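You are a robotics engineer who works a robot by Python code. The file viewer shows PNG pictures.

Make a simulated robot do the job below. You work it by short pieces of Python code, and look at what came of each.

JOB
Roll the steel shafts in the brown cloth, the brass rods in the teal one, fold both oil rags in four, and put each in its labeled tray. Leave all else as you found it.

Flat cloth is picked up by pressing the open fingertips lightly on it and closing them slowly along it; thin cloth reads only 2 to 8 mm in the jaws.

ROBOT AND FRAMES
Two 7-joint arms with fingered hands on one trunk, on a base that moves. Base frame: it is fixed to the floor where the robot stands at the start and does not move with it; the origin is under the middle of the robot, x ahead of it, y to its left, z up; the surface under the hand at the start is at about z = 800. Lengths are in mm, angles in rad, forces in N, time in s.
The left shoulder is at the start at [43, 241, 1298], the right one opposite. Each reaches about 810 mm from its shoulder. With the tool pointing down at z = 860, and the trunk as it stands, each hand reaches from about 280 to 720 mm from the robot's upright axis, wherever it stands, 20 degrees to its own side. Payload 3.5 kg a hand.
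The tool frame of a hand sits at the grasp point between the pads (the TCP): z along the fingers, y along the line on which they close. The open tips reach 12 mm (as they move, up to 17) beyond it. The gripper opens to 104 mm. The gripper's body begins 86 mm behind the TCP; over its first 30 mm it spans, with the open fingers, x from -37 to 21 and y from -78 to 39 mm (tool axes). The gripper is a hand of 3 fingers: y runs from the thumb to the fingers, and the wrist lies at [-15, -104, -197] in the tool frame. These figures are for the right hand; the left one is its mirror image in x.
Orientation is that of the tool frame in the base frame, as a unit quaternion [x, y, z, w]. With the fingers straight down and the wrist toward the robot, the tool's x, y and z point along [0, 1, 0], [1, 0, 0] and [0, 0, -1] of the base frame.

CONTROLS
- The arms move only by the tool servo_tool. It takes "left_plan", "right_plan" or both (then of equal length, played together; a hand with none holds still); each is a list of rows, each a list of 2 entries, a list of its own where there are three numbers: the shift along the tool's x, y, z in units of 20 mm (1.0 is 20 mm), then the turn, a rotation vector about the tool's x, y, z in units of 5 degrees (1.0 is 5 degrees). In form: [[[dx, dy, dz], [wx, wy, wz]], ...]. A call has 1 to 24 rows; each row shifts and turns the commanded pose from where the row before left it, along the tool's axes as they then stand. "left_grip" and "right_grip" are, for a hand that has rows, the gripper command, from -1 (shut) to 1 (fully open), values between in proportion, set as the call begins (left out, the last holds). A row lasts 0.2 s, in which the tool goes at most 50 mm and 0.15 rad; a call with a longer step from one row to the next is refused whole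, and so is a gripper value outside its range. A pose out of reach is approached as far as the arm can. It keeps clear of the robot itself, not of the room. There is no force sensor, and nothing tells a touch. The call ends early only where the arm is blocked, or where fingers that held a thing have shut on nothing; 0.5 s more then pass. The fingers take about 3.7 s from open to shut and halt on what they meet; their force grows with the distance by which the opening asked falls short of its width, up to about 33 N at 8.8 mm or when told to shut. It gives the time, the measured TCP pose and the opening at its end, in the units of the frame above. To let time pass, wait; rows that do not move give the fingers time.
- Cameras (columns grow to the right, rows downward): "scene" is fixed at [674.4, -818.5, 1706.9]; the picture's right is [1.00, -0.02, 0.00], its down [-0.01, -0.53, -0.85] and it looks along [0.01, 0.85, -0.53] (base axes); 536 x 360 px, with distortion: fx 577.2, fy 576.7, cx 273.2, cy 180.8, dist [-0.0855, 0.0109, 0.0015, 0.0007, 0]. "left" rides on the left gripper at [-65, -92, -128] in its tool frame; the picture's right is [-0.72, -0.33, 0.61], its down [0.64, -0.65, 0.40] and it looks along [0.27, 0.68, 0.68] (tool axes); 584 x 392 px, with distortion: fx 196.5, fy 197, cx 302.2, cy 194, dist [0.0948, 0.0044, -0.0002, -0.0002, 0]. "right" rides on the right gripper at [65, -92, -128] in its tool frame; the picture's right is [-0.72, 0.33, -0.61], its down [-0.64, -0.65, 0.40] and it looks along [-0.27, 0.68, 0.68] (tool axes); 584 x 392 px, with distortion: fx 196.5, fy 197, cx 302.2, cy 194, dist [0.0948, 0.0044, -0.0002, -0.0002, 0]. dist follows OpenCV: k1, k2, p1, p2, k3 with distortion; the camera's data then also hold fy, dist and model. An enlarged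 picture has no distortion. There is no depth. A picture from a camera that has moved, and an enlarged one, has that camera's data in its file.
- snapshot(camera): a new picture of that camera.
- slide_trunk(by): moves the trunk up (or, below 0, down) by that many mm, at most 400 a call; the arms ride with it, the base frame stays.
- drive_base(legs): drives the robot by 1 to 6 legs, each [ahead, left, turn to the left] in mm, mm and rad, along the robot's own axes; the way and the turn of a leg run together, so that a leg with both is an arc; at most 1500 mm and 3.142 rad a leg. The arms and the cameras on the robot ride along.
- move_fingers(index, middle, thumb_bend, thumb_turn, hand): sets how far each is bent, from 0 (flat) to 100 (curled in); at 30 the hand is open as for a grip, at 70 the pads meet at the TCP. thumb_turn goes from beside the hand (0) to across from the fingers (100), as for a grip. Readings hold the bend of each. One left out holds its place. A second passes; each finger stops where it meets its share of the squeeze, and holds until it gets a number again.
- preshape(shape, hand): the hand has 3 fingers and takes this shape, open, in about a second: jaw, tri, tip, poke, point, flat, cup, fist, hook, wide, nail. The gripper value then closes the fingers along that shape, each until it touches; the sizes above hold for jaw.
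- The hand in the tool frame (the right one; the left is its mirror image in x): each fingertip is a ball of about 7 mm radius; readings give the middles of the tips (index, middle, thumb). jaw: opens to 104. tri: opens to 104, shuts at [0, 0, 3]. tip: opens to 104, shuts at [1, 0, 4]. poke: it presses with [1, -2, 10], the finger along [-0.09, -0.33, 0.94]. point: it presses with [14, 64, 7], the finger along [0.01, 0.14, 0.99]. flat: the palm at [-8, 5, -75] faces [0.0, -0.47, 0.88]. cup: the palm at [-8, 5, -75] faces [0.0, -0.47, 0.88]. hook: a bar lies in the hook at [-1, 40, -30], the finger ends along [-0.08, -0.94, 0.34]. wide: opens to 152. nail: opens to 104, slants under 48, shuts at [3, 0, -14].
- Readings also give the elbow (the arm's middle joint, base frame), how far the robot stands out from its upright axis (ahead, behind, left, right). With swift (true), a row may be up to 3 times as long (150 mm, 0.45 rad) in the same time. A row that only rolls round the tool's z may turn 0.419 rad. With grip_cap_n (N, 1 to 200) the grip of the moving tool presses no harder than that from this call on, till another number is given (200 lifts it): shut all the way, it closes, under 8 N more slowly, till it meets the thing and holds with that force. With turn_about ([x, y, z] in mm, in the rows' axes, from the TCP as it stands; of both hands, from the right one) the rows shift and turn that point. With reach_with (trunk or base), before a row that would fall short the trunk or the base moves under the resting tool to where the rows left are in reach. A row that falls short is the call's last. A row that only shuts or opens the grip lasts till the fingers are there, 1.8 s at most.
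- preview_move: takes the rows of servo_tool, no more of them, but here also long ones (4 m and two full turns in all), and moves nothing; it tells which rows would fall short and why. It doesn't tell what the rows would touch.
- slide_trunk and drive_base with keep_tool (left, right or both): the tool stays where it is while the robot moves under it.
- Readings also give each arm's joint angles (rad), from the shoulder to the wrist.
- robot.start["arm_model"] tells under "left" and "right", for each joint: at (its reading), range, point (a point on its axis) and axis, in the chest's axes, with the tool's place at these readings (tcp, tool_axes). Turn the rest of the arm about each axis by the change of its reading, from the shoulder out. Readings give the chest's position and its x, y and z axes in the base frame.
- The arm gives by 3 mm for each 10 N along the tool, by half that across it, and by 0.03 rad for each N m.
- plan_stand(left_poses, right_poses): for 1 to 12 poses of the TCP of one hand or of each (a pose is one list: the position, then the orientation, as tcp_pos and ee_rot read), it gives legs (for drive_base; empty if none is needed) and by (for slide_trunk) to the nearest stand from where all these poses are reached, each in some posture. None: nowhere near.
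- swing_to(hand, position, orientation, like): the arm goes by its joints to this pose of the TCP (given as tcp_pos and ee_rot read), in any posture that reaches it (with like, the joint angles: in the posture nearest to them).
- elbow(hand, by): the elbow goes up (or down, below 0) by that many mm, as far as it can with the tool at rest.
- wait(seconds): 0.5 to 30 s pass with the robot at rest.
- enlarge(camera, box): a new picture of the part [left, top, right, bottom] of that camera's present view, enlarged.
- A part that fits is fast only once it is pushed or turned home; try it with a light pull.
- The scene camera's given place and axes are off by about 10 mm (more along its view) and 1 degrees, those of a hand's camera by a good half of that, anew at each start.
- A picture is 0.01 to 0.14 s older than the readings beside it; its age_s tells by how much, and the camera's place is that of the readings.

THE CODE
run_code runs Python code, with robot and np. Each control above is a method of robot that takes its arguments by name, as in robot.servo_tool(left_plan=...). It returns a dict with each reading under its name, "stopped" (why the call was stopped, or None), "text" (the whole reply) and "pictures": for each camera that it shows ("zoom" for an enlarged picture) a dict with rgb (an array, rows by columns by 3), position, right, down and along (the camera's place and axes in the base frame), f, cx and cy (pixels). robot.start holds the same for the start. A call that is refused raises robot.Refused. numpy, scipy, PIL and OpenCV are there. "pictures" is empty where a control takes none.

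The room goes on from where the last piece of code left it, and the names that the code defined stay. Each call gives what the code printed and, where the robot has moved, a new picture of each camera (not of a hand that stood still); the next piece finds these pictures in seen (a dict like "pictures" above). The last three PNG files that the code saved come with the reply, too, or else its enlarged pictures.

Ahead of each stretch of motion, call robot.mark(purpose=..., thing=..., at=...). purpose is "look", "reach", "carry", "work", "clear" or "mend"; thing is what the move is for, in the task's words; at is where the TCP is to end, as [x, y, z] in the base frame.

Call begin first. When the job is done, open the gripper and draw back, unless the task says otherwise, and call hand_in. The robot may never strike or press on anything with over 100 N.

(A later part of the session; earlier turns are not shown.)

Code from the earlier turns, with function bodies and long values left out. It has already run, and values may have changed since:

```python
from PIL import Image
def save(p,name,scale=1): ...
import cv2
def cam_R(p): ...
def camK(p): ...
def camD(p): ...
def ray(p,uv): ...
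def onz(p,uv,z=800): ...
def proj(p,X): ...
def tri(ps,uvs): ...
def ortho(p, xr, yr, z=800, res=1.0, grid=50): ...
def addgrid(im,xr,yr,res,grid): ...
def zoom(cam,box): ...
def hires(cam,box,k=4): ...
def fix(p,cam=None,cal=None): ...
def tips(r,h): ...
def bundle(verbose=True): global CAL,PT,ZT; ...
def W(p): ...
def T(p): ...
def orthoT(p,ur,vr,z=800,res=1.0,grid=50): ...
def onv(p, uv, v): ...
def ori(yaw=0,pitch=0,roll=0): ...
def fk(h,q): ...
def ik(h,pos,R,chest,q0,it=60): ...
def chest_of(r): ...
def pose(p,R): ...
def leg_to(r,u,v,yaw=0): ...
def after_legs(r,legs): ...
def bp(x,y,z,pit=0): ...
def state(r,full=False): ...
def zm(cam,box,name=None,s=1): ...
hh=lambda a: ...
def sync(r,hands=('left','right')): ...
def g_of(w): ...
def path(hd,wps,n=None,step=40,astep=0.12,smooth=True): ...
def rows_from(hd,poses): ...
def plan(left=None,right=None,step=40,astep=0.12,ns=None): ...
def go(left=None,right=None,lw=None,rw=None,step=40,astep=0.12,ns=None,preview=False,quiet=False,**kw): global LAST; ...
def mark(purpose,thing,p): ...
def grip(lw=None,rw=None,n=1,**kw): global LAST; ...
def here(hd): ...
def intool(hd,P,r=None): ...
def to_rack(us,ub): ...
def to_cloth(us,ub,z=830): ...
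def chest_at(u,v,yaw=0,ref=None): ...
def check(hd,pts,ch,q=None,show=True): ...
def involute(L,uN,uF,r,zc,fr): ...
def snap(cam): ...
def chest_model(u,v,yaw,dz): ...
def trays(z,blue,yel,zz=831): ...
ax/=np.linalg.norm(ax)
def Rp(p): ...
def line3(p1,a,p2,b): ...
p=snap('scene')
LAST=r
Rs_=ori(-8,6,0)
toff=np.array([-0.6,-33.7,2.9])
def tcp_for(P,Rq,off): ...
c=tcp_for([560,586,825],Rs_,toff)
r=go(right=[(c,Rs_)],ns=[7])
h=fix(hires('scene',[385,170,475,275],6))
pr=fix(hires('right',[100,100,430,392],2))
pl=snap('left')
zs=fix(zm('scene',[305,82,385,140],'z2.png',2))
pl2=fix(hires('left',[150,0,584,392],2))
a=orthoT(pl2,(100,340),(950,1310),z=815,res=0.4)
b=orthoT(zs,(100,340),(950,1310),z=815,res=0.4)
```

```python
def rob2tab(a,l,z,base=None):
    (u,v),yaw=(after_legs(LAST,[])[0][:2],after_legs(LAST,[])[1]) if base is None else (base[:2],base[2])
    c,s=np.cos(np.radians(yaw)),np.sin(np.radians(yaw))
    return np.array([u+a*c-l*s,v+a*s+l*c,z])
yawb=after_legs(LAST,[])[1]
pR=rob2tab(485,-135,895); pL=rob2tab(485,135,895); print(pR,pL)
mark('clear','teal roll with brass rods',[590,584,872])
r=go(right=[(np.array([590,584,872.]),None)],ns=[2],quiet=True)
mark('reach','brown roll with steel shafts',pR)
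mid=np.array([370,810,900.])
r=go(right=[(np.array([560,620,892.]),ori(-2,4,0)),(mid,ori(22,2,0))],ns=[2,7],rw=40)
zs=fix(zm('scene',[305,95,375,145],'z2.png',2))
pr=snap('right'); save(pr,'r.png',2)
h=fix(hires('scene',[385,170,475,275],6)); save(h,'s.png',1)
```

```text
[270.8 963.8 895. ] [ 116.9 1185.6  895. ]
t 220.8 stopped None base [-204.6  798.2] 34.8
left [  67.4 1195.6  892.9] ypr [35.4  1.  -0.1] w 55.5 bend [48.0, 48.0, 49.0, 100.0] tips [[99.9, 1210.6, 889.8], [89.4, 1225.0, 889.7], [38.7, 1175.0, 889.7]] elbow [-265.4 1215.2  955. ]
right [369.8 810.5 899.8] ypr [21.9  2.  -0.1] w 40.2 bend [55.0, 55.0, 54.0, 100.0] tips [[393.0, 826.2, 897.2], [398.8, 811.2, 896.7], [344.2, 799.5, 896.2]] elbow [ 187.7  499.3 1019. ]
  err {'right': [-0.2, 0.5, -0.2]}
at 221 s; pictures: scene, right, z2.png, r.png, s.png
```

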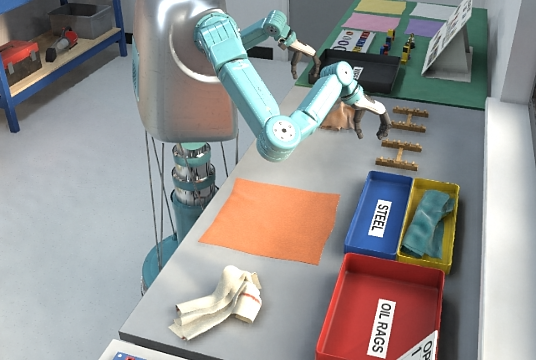

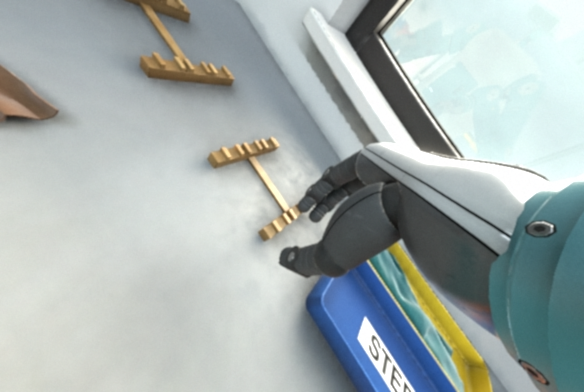

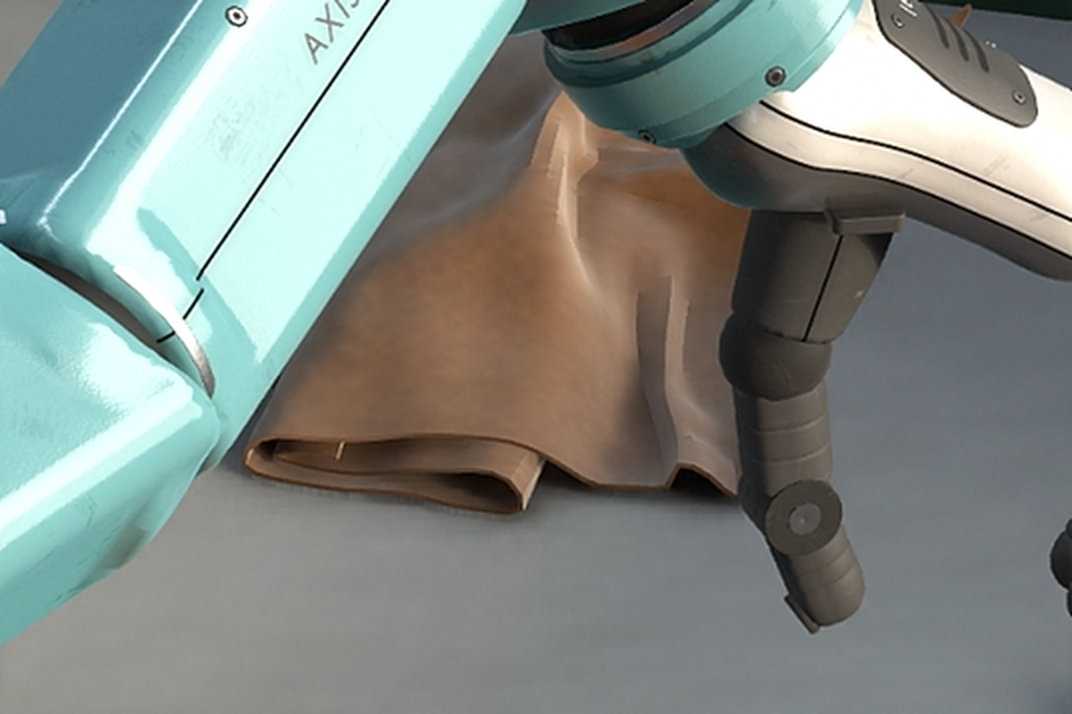

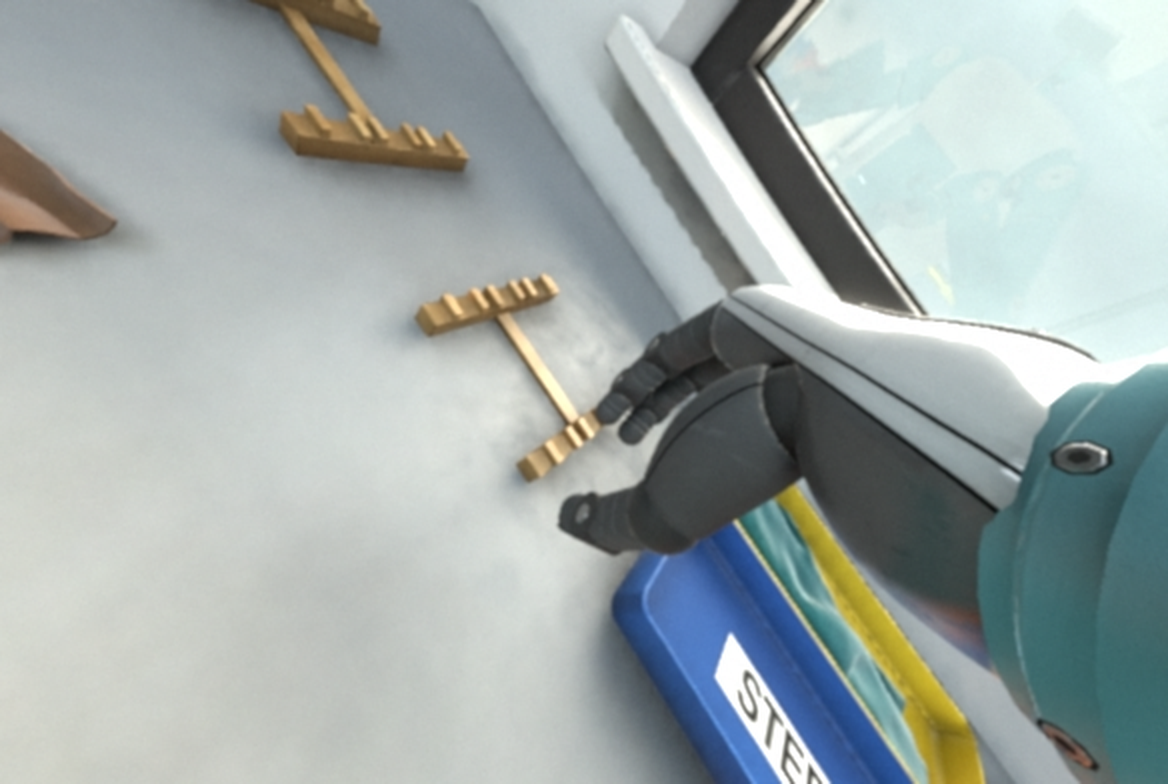

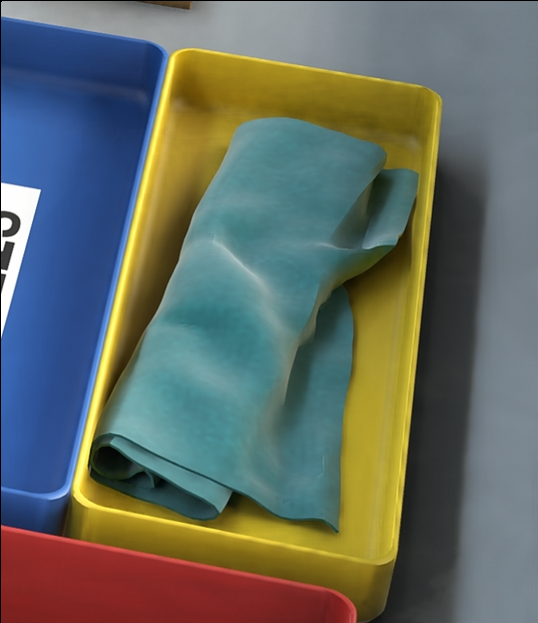

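```python
pR=rob2tab(485,-105,895); pL=rob2tab(485,105,895)
Rl=ori(yawb,0,-6); Rr_=ori(yawb,0,6)
mark('reach','brown roll with steel shafts',[190,1023,895])
r=go(left=[(pL,Rl)],right=[(pR,Rr_)],ns=[6],lw=40,rw=40,quiet=True)
leg=leg_to(LAST,-295,1128,0); print(leg)
r=robot.drive_base(legs=[leg]); LAST=r; sync(r); state(r)
pl=snap('left'); pr=snap('right')
Image.fromarray(np.hstack([pl['rgb'],pr['rgb']]).astype('uint8')).resize((1752,588),Image.LANCZOS).save('lr.png')
zs=fix(zm('scene',[305,85,380,145],'z2.png',2))
```

```text
[12.469622841229832, 347.06714927445313, -0.6066334747163337]
t 225.5 stopped None base [-293.4 1124.4] -0.5
left [ 191.4 1227.7  895.2] ypr [-0.7 -0.1 -6.1] w 40.2 bend [55.0, 55.0, 55.0, 100.0] tips [[218.3, 1220.7, 891.4], [217.9, 1238.0, 889.7], [163.3, 1227.7, 892.6]] elbow [ -70.5 1448.8  951. ]
right [ 190.5 1015.7  894.4] ypr [-0.7 -0.   5.8] w 40.2 bend [55.0, 55.0, 54.0, 100.0] tips [[217.9, 1021.6, 891.4], [217.5, 1005.7, 889.3], [162.5, 1015.7, 891.8]] elbow [-63.  778.1 968. ]
at 226 s; pictures: scene, right, left, lr.png, z2.png
```

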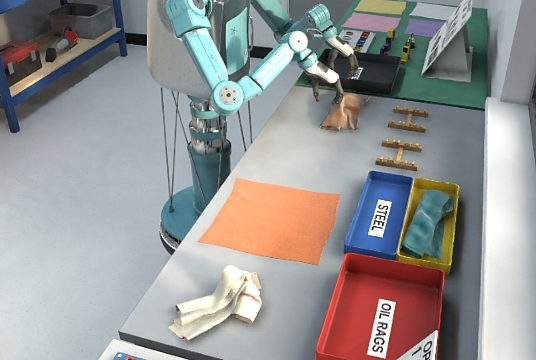

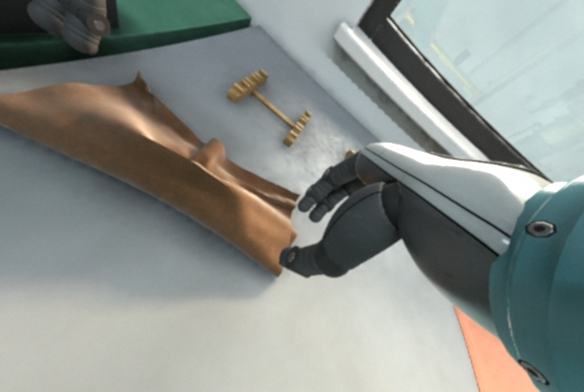

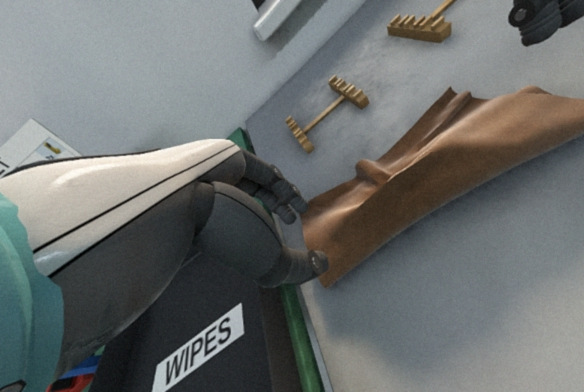

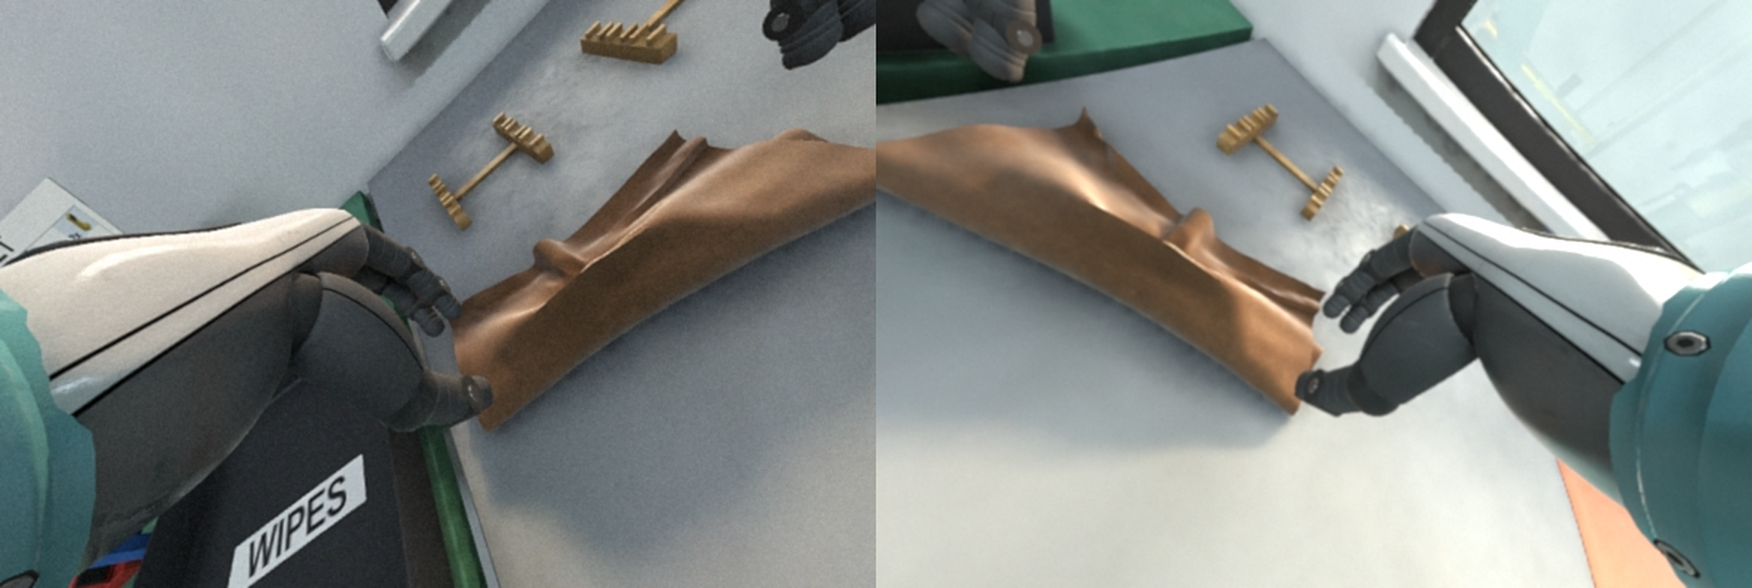

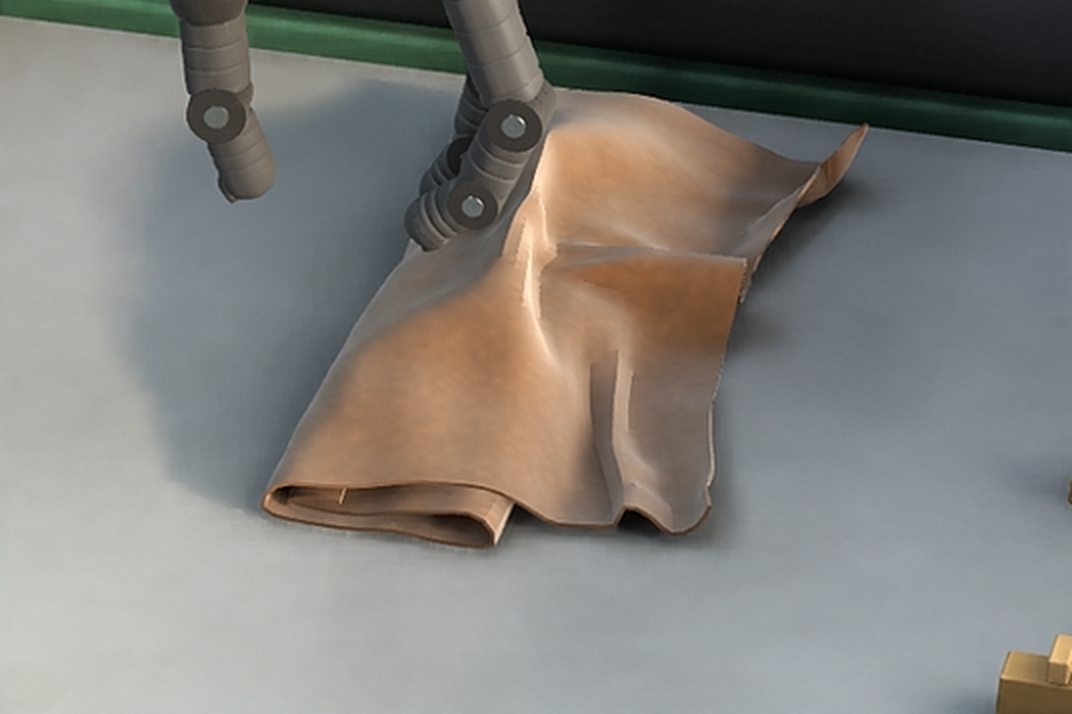

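```python
hl=fix(hires('left',[280,40,584,310],3)); hr=fix(hires('right',[0,50,330,300],3))
ims=[orthoT(q,(140,320),(960,1300),z=808,res=0.35) for q in (hl,hr)]
Image.fromarray(np.vstack(ims)).save('o.png')
pts=np.array([[265,510],[497,545],[512,497],[680,535],[710,490],[745,260],[866,126],[345,500]])
print(np.round(T(onz(zs,pts,802)))); print(np.round(onv(zs,pts[[0,1,2,3,7]],987)))
print(T(hl['position']),T(hr['position']))
```

```text
[[ 180.  984.  802.]
 [ 247.  984.  802.]
 [ 245. 1013.  802.]
 [ 294. 1005.  802.]
 [ 297. 1034.  802.]
 [ 279. 1184.  802.]
 [ 297. 1289.  802.]
 [ 200.  997.  802.]]
[[179. 987. 801.]
 [246. 987. 800.]
 [249. 987. 816.]
 [297. 987. 812.]
 [202. 987. 807.]]
[  98.1 1178.  1026.8] [  90.3 1071.1 1032.5]
at 226 s; pictures: o.png
```

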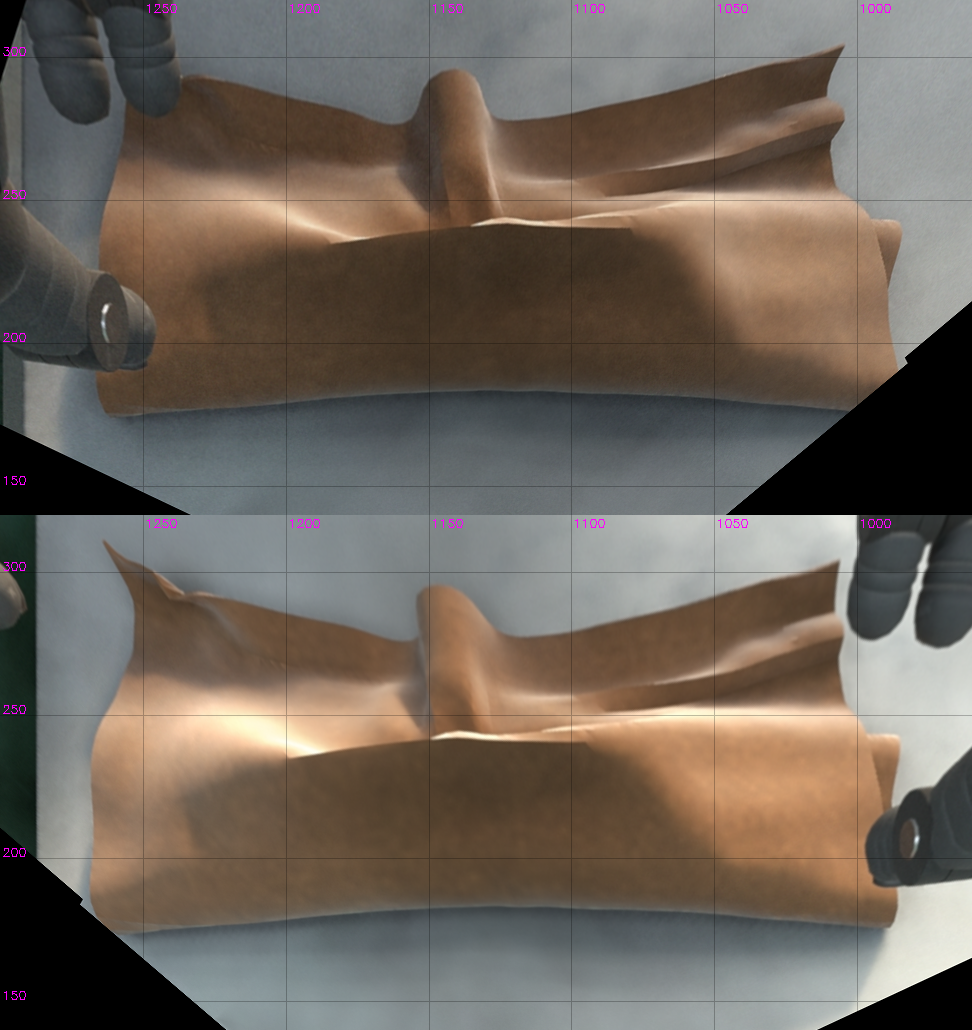

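```python
toff=np.array([0,-28.,2.8]); RL=ori(0,0,-9); RR=ori(0,0,9); vc=1129
def both(u,z,dv=73,RL=RL,RR=RR,vc=vc): return (tcp_for([u,vc+dv,z],RL,toff),RL),(tcp_for([u,vc-dv,z],RR,toff),RR)
def go2(pl,ns,**kw):
    return go(left=[a for a,b in pl],right=[b for a,b in pl],ns=ns,**kw)
def look(name='lr.png',s=1.5):
    global pl,pr
    pl=snap('left'); pr=snap('right')
    Image.fromarray(np.hstack([pl['rgb'],pr['rgb']]).astype('uint8')).resize((int(1168*s),int(392*s)),Image.LANCZOS).save(name)
mark('reach','brown roll with steel shafts',both(226,821.5)[1][0])
r=go2([both(228,850),both(226,821.5)],[4,4])
mark('work','brown roll with steel shafts',both(164,821.5)[1][0])
r=go2([both(164,821.5)],[10])
look(); zs=fix(zm('scene',[295,85,370,145],'z2.png',2))
```

```text
t 227.6 stopped None base [-293.5 1124.9] -0.6
left [ 253.6 1202.   826.1] ypr [-0.1 -0.2 -8.9] w 40.2 bend [55.0, 55.0, 54.0, 100.0] tips [[280.6, 1195.2, 822.6], [280.0, 1212.4, 820.0], [225.6, 1201.7, 823.5]] elbow [ -61.1 1418.3  949. ]
right [ 253.4 1055.9  825. ] ypr [-0.1 -0.1  8.9] w 40.5 bend [55.0, 55.0, 54.0, 100.0] tips [[280.7, 1062.2, 822.3], [280.5, 1046.5, 819.3], [225.4, 1055.8, 822.4]] elbow [-49.8 822.8 960.9]
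  err {'left': [-0.4, -0.4, 1.8], 'right': [-0.6, 0.3, 0.7]}
t 230.1 stopped None base [-293.5 1124.9] -0.6
left [ 192.2 1202.6  825. ] ypr [ 0.  -0.2 -8.9] w 40.8 bend [55.0, 55.0, 54.0, 100.0] tips [[219.2, 1195.8, 821.5], [218.6, 1213.0, 818.9], [164.2, 1202.2, 822.4]] elbow [-101.4 1434.   930. ]
right [ 192.2 1055.4  826. ] ypr [-0.2 -0.1  8.9] w 40.2 bend [55.0, 55.0, 55.0, 100.0] tips [[219.5, 1061.6, 823.3], [219.2, 1045.9, 820.3], [163.7, 1055.5, 823.1]] elbow [-83.8 801.7 945. ]
  err {'left': [0.2, 0.2, 0.7], 'right': [0.2, -0.2, 1.7]}
at 231 s; pictures: scene, right, left, lr.png, z2.png
```

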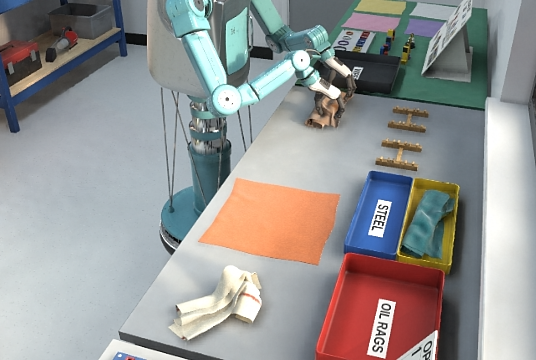

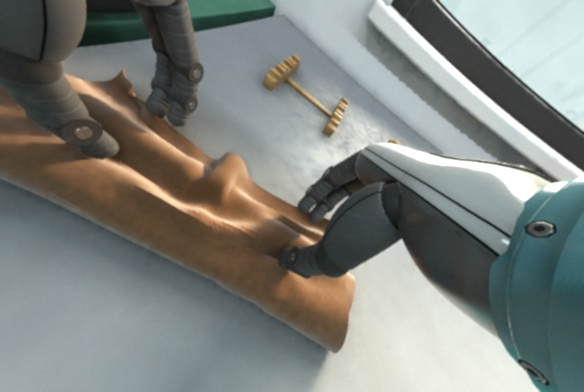

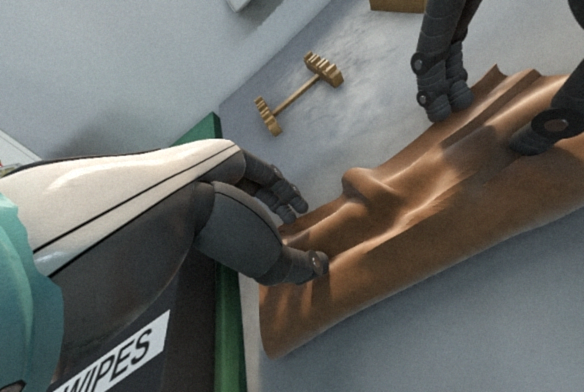

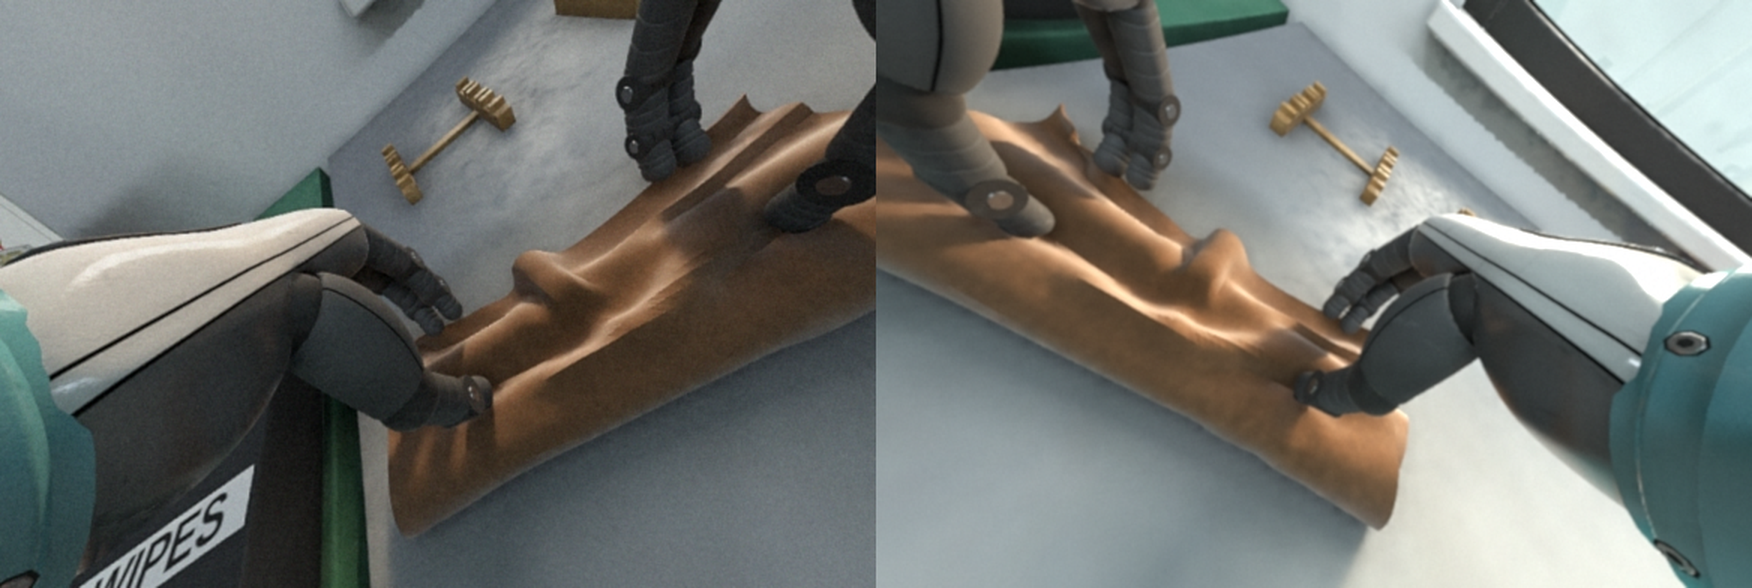

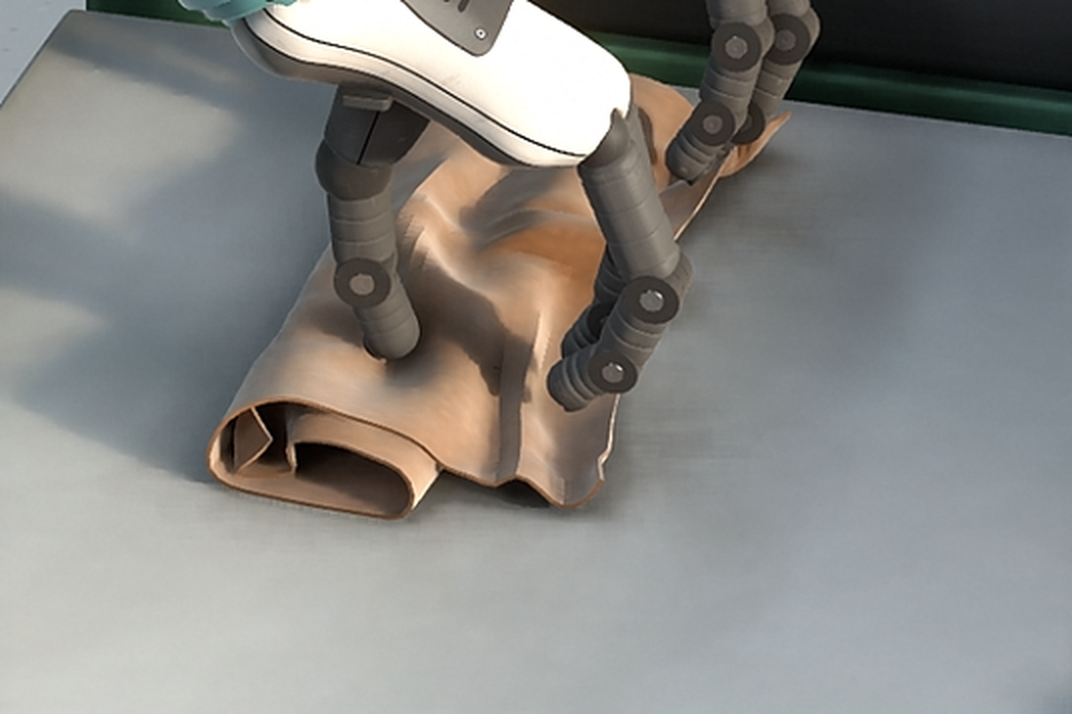

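```python
hl=fix(hires('left',[240,40,584,380],3)); hr=fix(hires('right',[0,50,370,370],3))
ims=[orthoT(q,(110,290),(960,1300),z=812,res=0.35) for q in (hl,hr)]
Image.fromarray(np.vstack(ims)).save('o.png')
pts=np.array([[210,455],[400,518],[440,470],[565,505],[605,480],[295,475],[290,420],[255,408],[238,470]])
print(np.round(onv(zs,pts,987)))
z3=fix(zm('scene',[303,108,343,135],'z3.png',2))
```

```text
[[129. 987. 810.]
 [184. 987. 799.]
 [195. 987. 815.]
 [231. 987. 810.]
 [242. 987. 820.]
 [154. 987. 807.]
 [152. 987. 824.]
 [141. 987. 826.]
 [137. 987. 806.]]
at 231 s; pictures: o.png, z3.png
```

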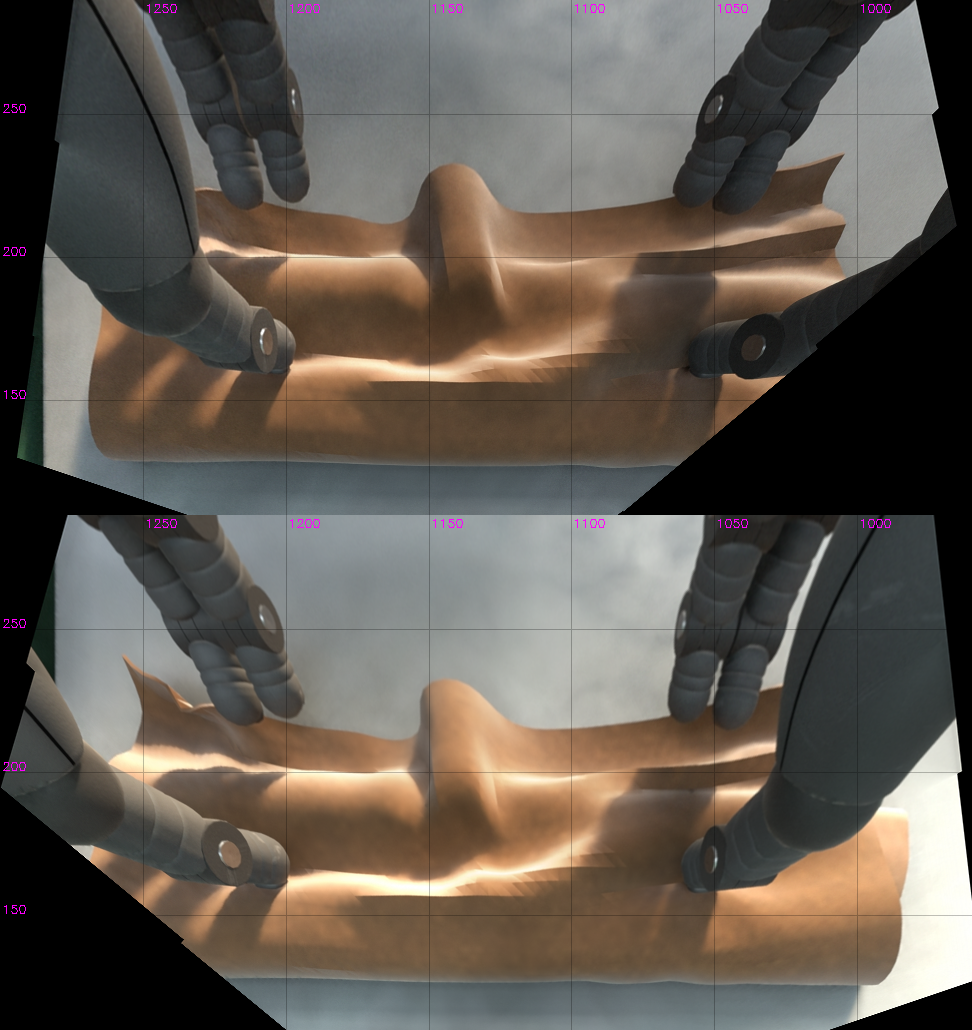

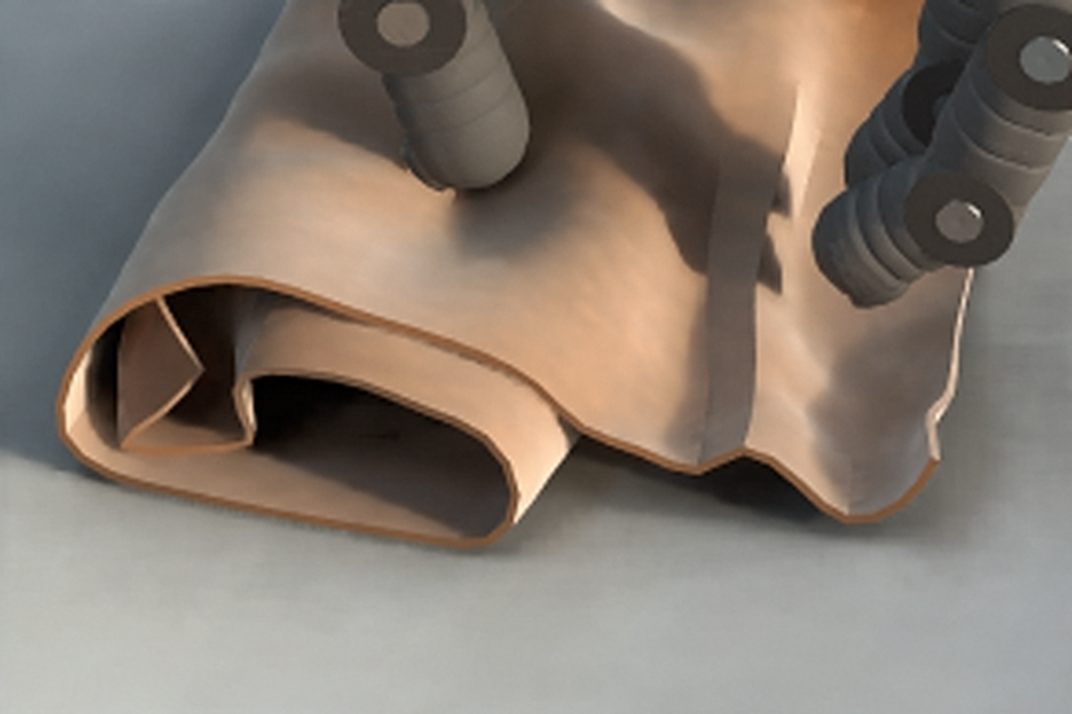

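```python
from scipy import ndimage as ndi
def sweep(ps,ur,vr,zs_,res=0.5,win=15,hp=4):
    sc=[]
    for z in zs_:
        g=[]
        for q in ps:
            a=orthoT(q,ur,vr,z=z,res=res,grid=0).astype(float).sum(2); a=np.log(a+20)
            g.append(ndi.gaussian_filter(a,0.8)-ndi.gaussian_filter(a,hp))
        a,b=g[:2]; f=lambda x: ndi.uniform_filter(x,win)
        sc.append(f(a*b)/np.sqrt(f(a*a)*f(b*b)+1e-12))
    return np.array(sc)
def avg_hires(cam,box,k,n=3):
    hs=[hires(cam,box,k) for _ in range(n)]
    h=dict(hs[0]); h['rgb']=np.mean([x['rgb'].astype(float) for x in hs],0).round().astype('uint8'); return fix(h)
hl=avg_hires('left',[300,90,584,340],5,1); hr=avg_hires('right',[20,80,330,330],5,1)
Z=np.arange(800,852,1.)
sc=sweep([hl,hr],(115,225),(1060,1200),Z,res=0.35,win=(9,41),hp=5)
import matplotlib; matplotlib.use('Agg'); import matplotlib.pyplot as plt
fig,ax=plt.subplots(3,1,figsize=(10,11))
for a,(v0,v1) in zip(ax,[(1165,1190),(1115,1140),(1072,1097)]):
    j0,j1=int((1200-v1)/.35),int((1200-v0)/.35)
    a.imshow(sc[:,::-1,j0:j1].mean(2),origin='lower',extent=(115,225,800,852),cmap='magma',vmin=0); a.set_title(str((v0,v1)))
plt.savefig('p.png',dpi=80); save(hr,'r.png'); save(hl,'l.png')
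```

```text
Traceback (most recent call last):
  File "code96", line 18, in <module>
    import matplotlib; matplotlib.use('Agg'); import matplotlib.pyplot as plt
    ^^^^^^^^^^^^^^^^^
ModuleNotFoundError: No module named 'matplotlib'
at 231 s; pictures: 497_zoom.png, 498_zoom.png, 499_zoom.png
```

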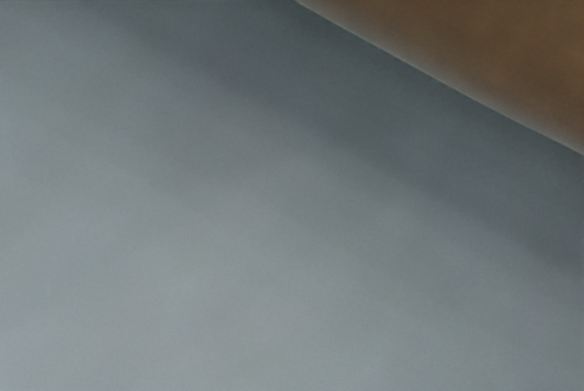

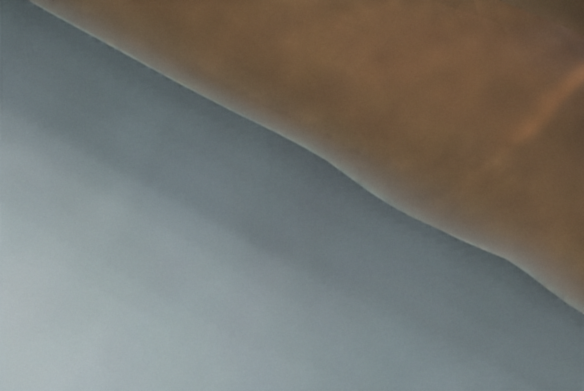

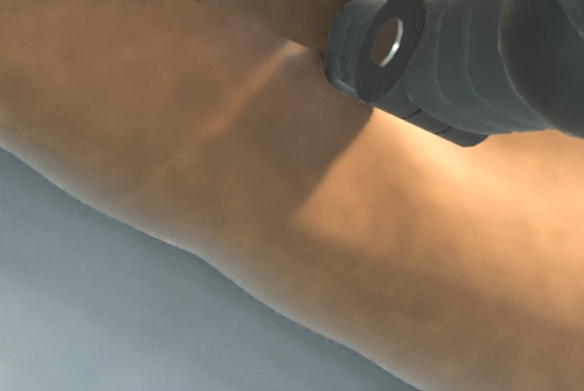

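```python
def profimg(sc,ur,vr,Z,res,bands,k=7):
    out=[]
    for v0,v1 in bands:
        j0,j1=int((vr[1]-v1)/res),int((vr[1]-v0)/res)
        m=sc[::-1,::-1,j0:j1].mean(2); m=np.clip(m/ m.max(),0,1)
        im=cv2.applyColorMap((m*255).astype('uint8'),cv2.COLORMAP_MAGMA)[...,::-1]
        im=cv2.resize(im,(int((ur[1]-ur[0])*k),int((Z[-1]-Z[0]+Z[1]-Z[0])*k)),interpolation=cv2.INTER_LINEAR).copy()
        for u in range(int(np.ceil(ur[0]/10))*10,int(ur[1]),10): x=int((u-ur[0])*k); cv2.line(im,(x,0),(x,8),(0,255,0)); cv2.putText(im,str(u),(x-10,20),0,0.4,(0,255,0))
        for z in range(int(np.ceil(Z[0]/10))*10,int(Z[-1]),10): y=int((Z[-1]+.5*(Z[1]-Z[0])-z)*k); cv2.line(im,(0,y),(im.shape[1],y),(0,110,0)); cv2.putText(im,str(z),(2,y-2),0,0.4,(0,255,0))
        cv2.putText(im,str((v0,v1)),(im.shape[1]-130,45),0,0.5,(255,255,255)); out.append(im)
    return np.vstack(out)
sc=sweep([hl,hr],(115,225),(1060,1200),Z,res=0.35,win=(9,41),hp=8)
Image.fromarray(profimg(sc,(115,225),(1060,1200),Z,0.35,[(1160,1195),(1110,1145),(1065,1100)])).save('p.png'); save(hr,'r.png'); save(hl,'l.png')
```

```text
at 231 s; pictures: p.png, r.png, l.png
```

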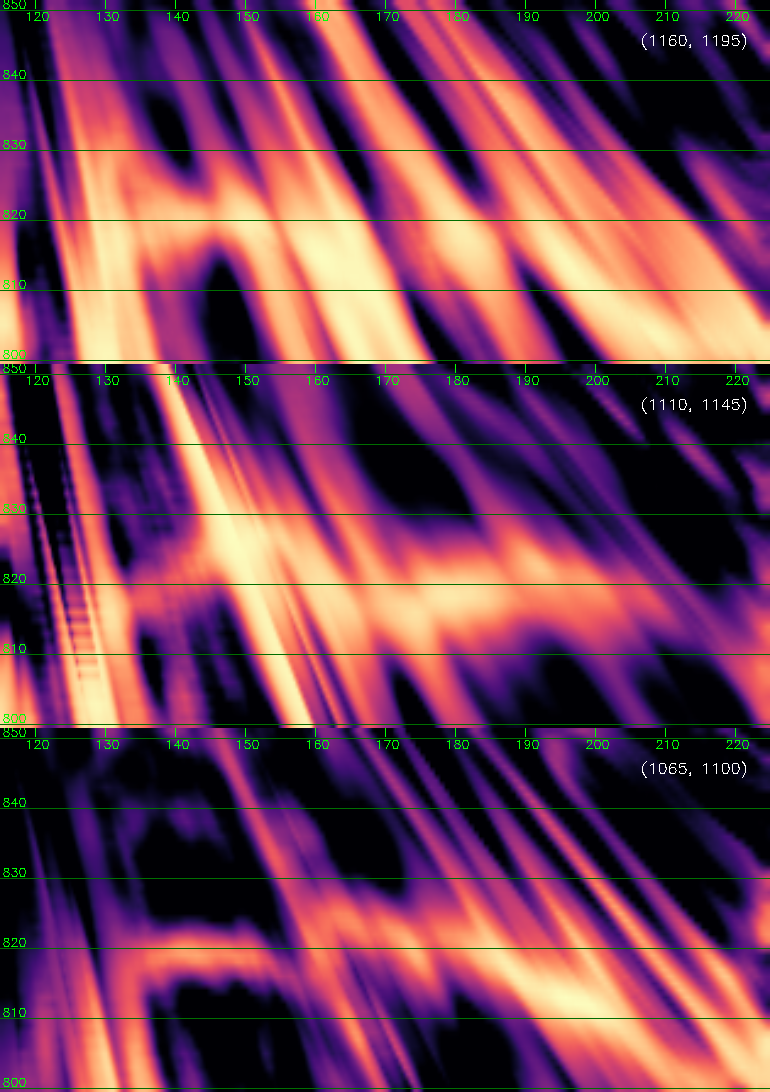

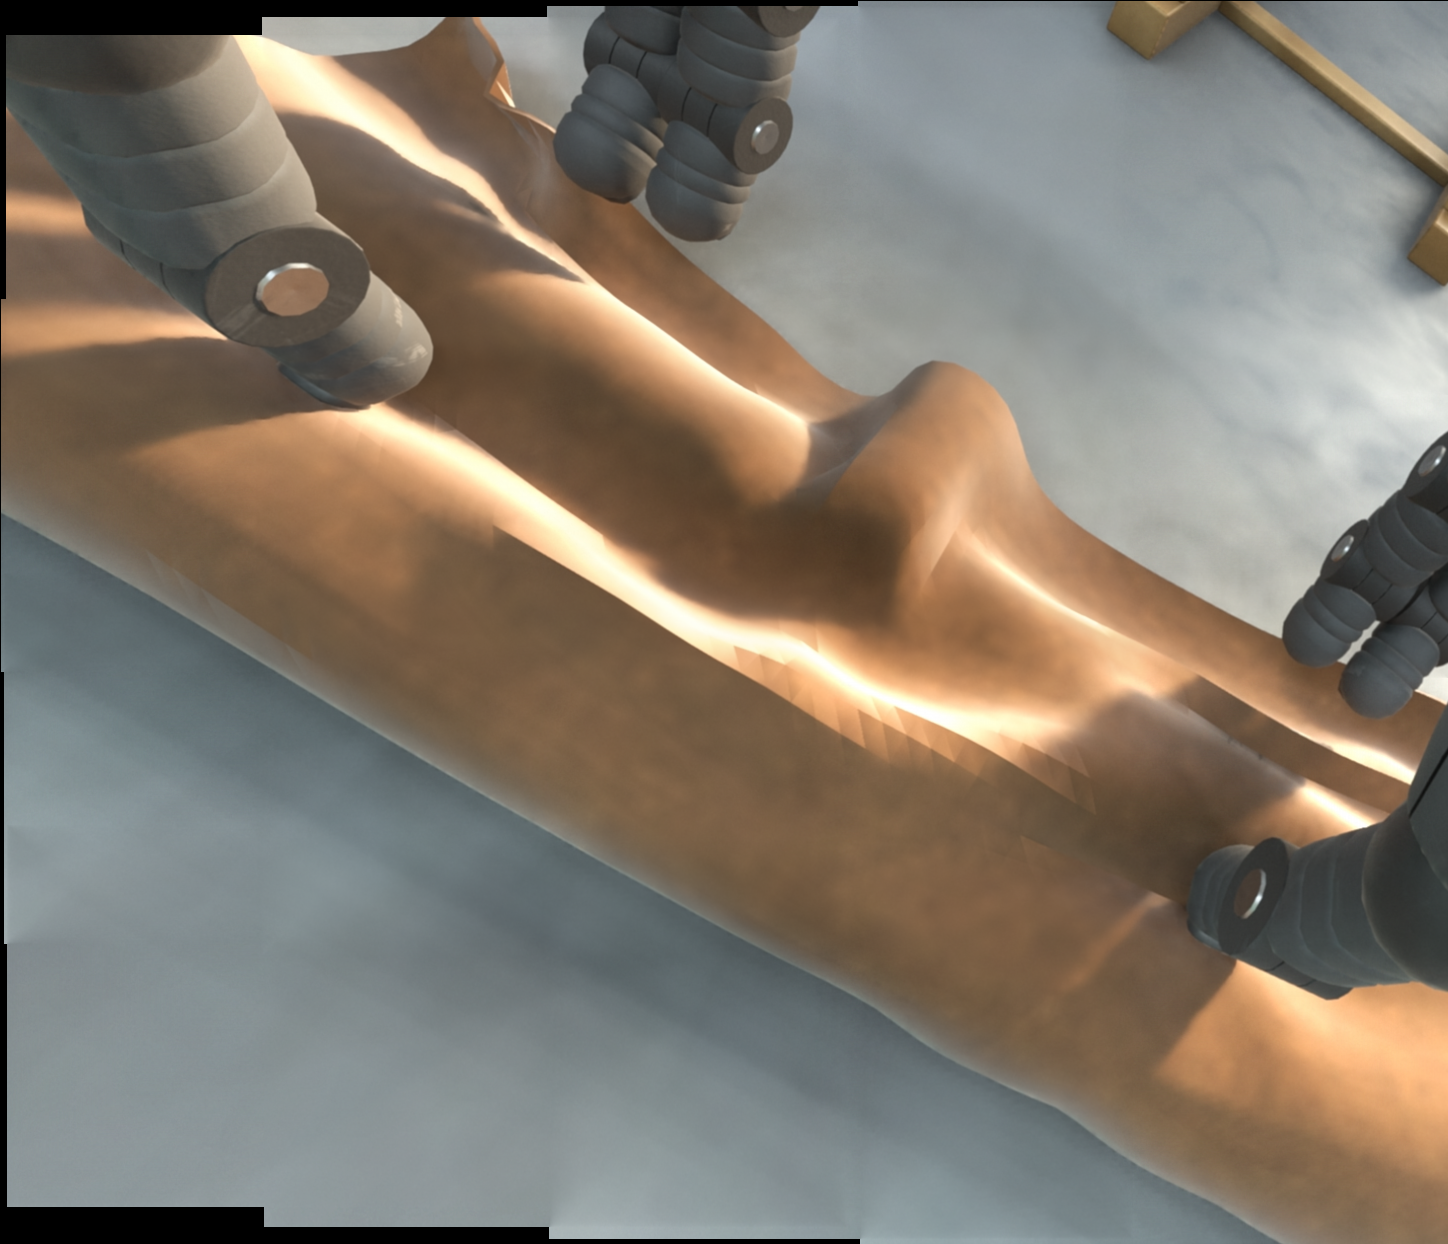

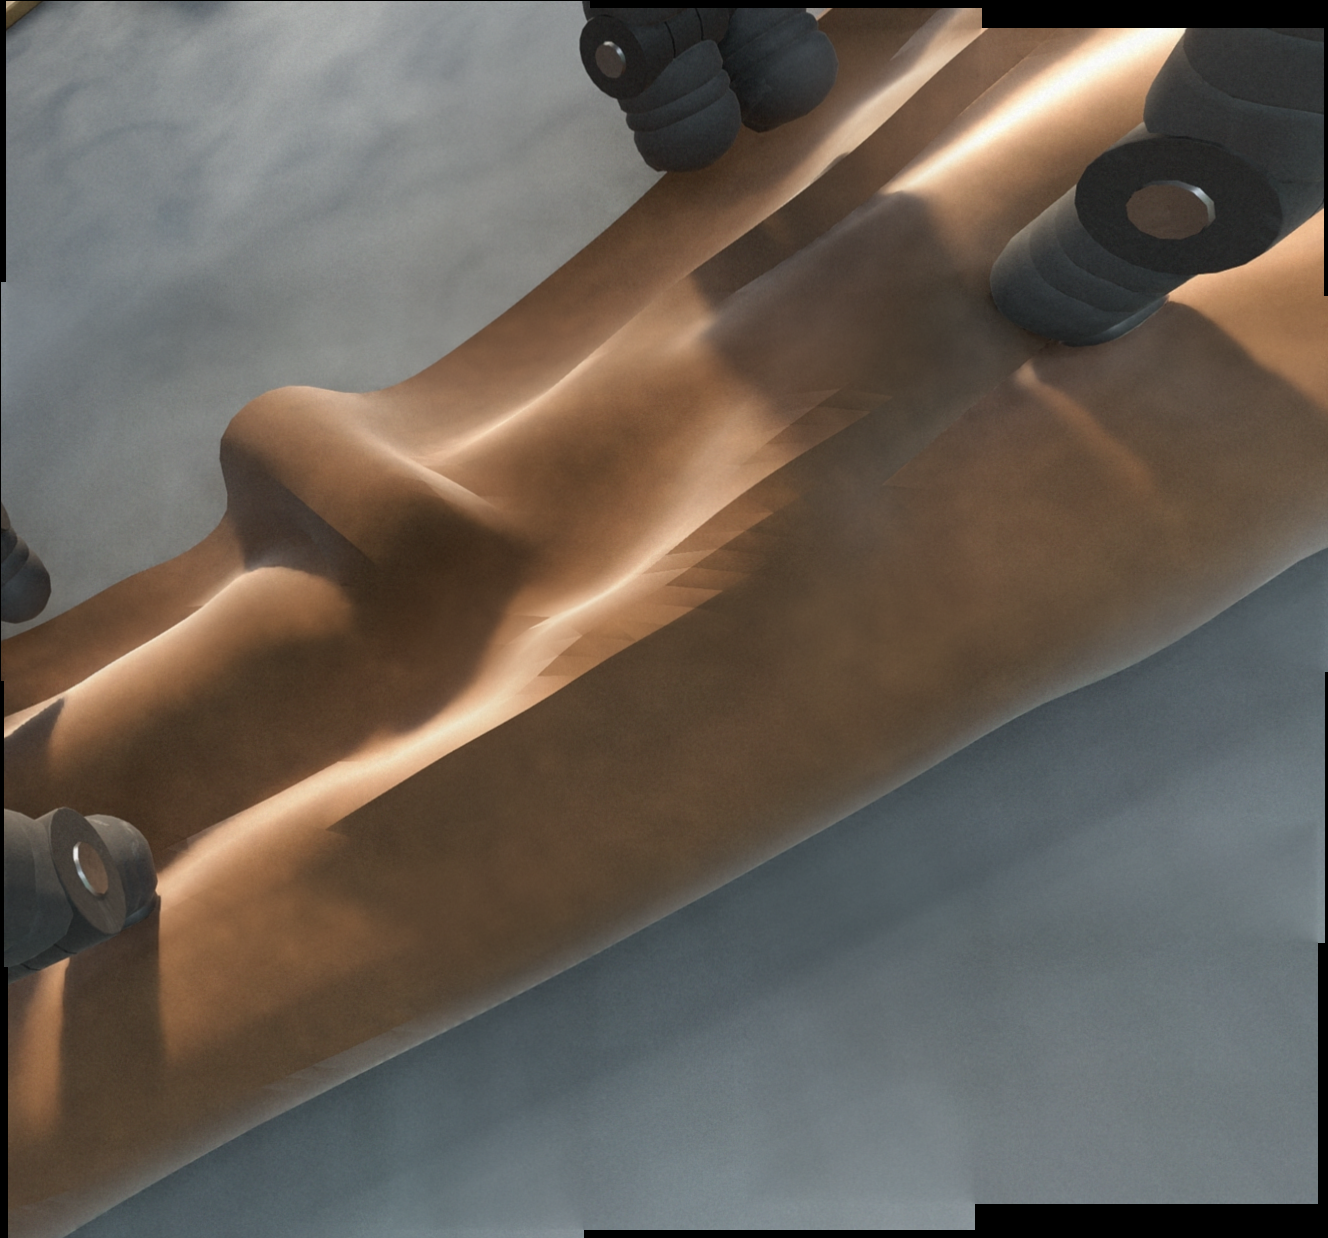

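```python
a0=both(164,836)
toff=np.array([0,-43.5,2.6]); RL=ori(0,-2,-9); RR=ori(0,-2,9)
B=lambda u,z: both(u,z,73,RL,RR)
mark('reach','brown roll with steel shafts',B(190,823.3)[1][0])
r=go2([a0],[1],quiet=True)
r=go2([B(192,838),B(190,823.3)],[5,2],lw=71,rw=71); print(r['left_fingertips'],r['right_fingertips'])
mark('work','brown roll with steel shafts',B(126,823.3)[1][0])
r=go2([B(158,823.3)],[6])
zs=fix(zm('scene',[295,100,345,135],'z2.png',2))
print(np.round(onv(zs,np.array([[500,400]]),987)))
look()
```

```text
t 233.2 stopped None base [-293.5 1124.9] -0.6
left [ 233.5 1202.1  826.6] ypr [-0.1 -2.2 -8.8] w 72.6 bend [43.0, 43.0, 41.0, 99.0] tips [[275.6, 1195.6, 822.2], [276.9, 1211.5, 819.1], [188.2, 1201.6, 825.1]] elbow [ -68.4 1421.   945. ]
right [ 233.5 1055.4  826.4] ypr [ 0.  -1.9  8.8] w 71.1 bend [43.0, 43.0, 42.0, 99.0] tips [[275.5, 1062.1, 822.1], [276.3, 1044.7, 819.0], [190.1, 1055.4, 824.8]] elbow [-57.6 818.  957. ]
  err {'left': [-0.1, -0.3, 2.3], 'right': [-0.1, -0.2, 2.1]}
[[-5.9, 42.3, 3.7], [10.3, 43.6, 4.3], [-0.1, -45.2, 3.3]] [[6.1, 42.1, 3.9], [-11.5, 43.0, 4.3], [-0.5, -43.3, 3.0]]
t 235.2 stopped None base [-293.5 1124.9] -0.6
left [ 202.  1202.4  824.9] ypr [-0.1 -2.1 -8.8] w 70.2 bend [43.0, 43.0, 43.0, 99.0] tips [[244.2, 1195.9, 820.6], [245.4, 1211.8, 817.5], [159.2, 1201.4, 823.2]] elbow [ -89.3 1429.7  935. ]
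right [ 201.5 1055.2  825.1] ypr [ 0.  -2.   8.8] w 72.0 bend [43.0, 43.0, 42.0, 99.0] tips [[243.5, 1061.8, 820.7], [244.3, 1044.5, 817.6], [156.8, 1056.0, 823.5]] elbow [-75.9 809.6 947. ]
  err {'left': [0.5, -0.0, 0.6], 'right': [-0.0, -0.4, 0.8]}
[[173. 987. 830.]]
at 236 s; pictures: scene, right, left, z2.png, lr.png
```

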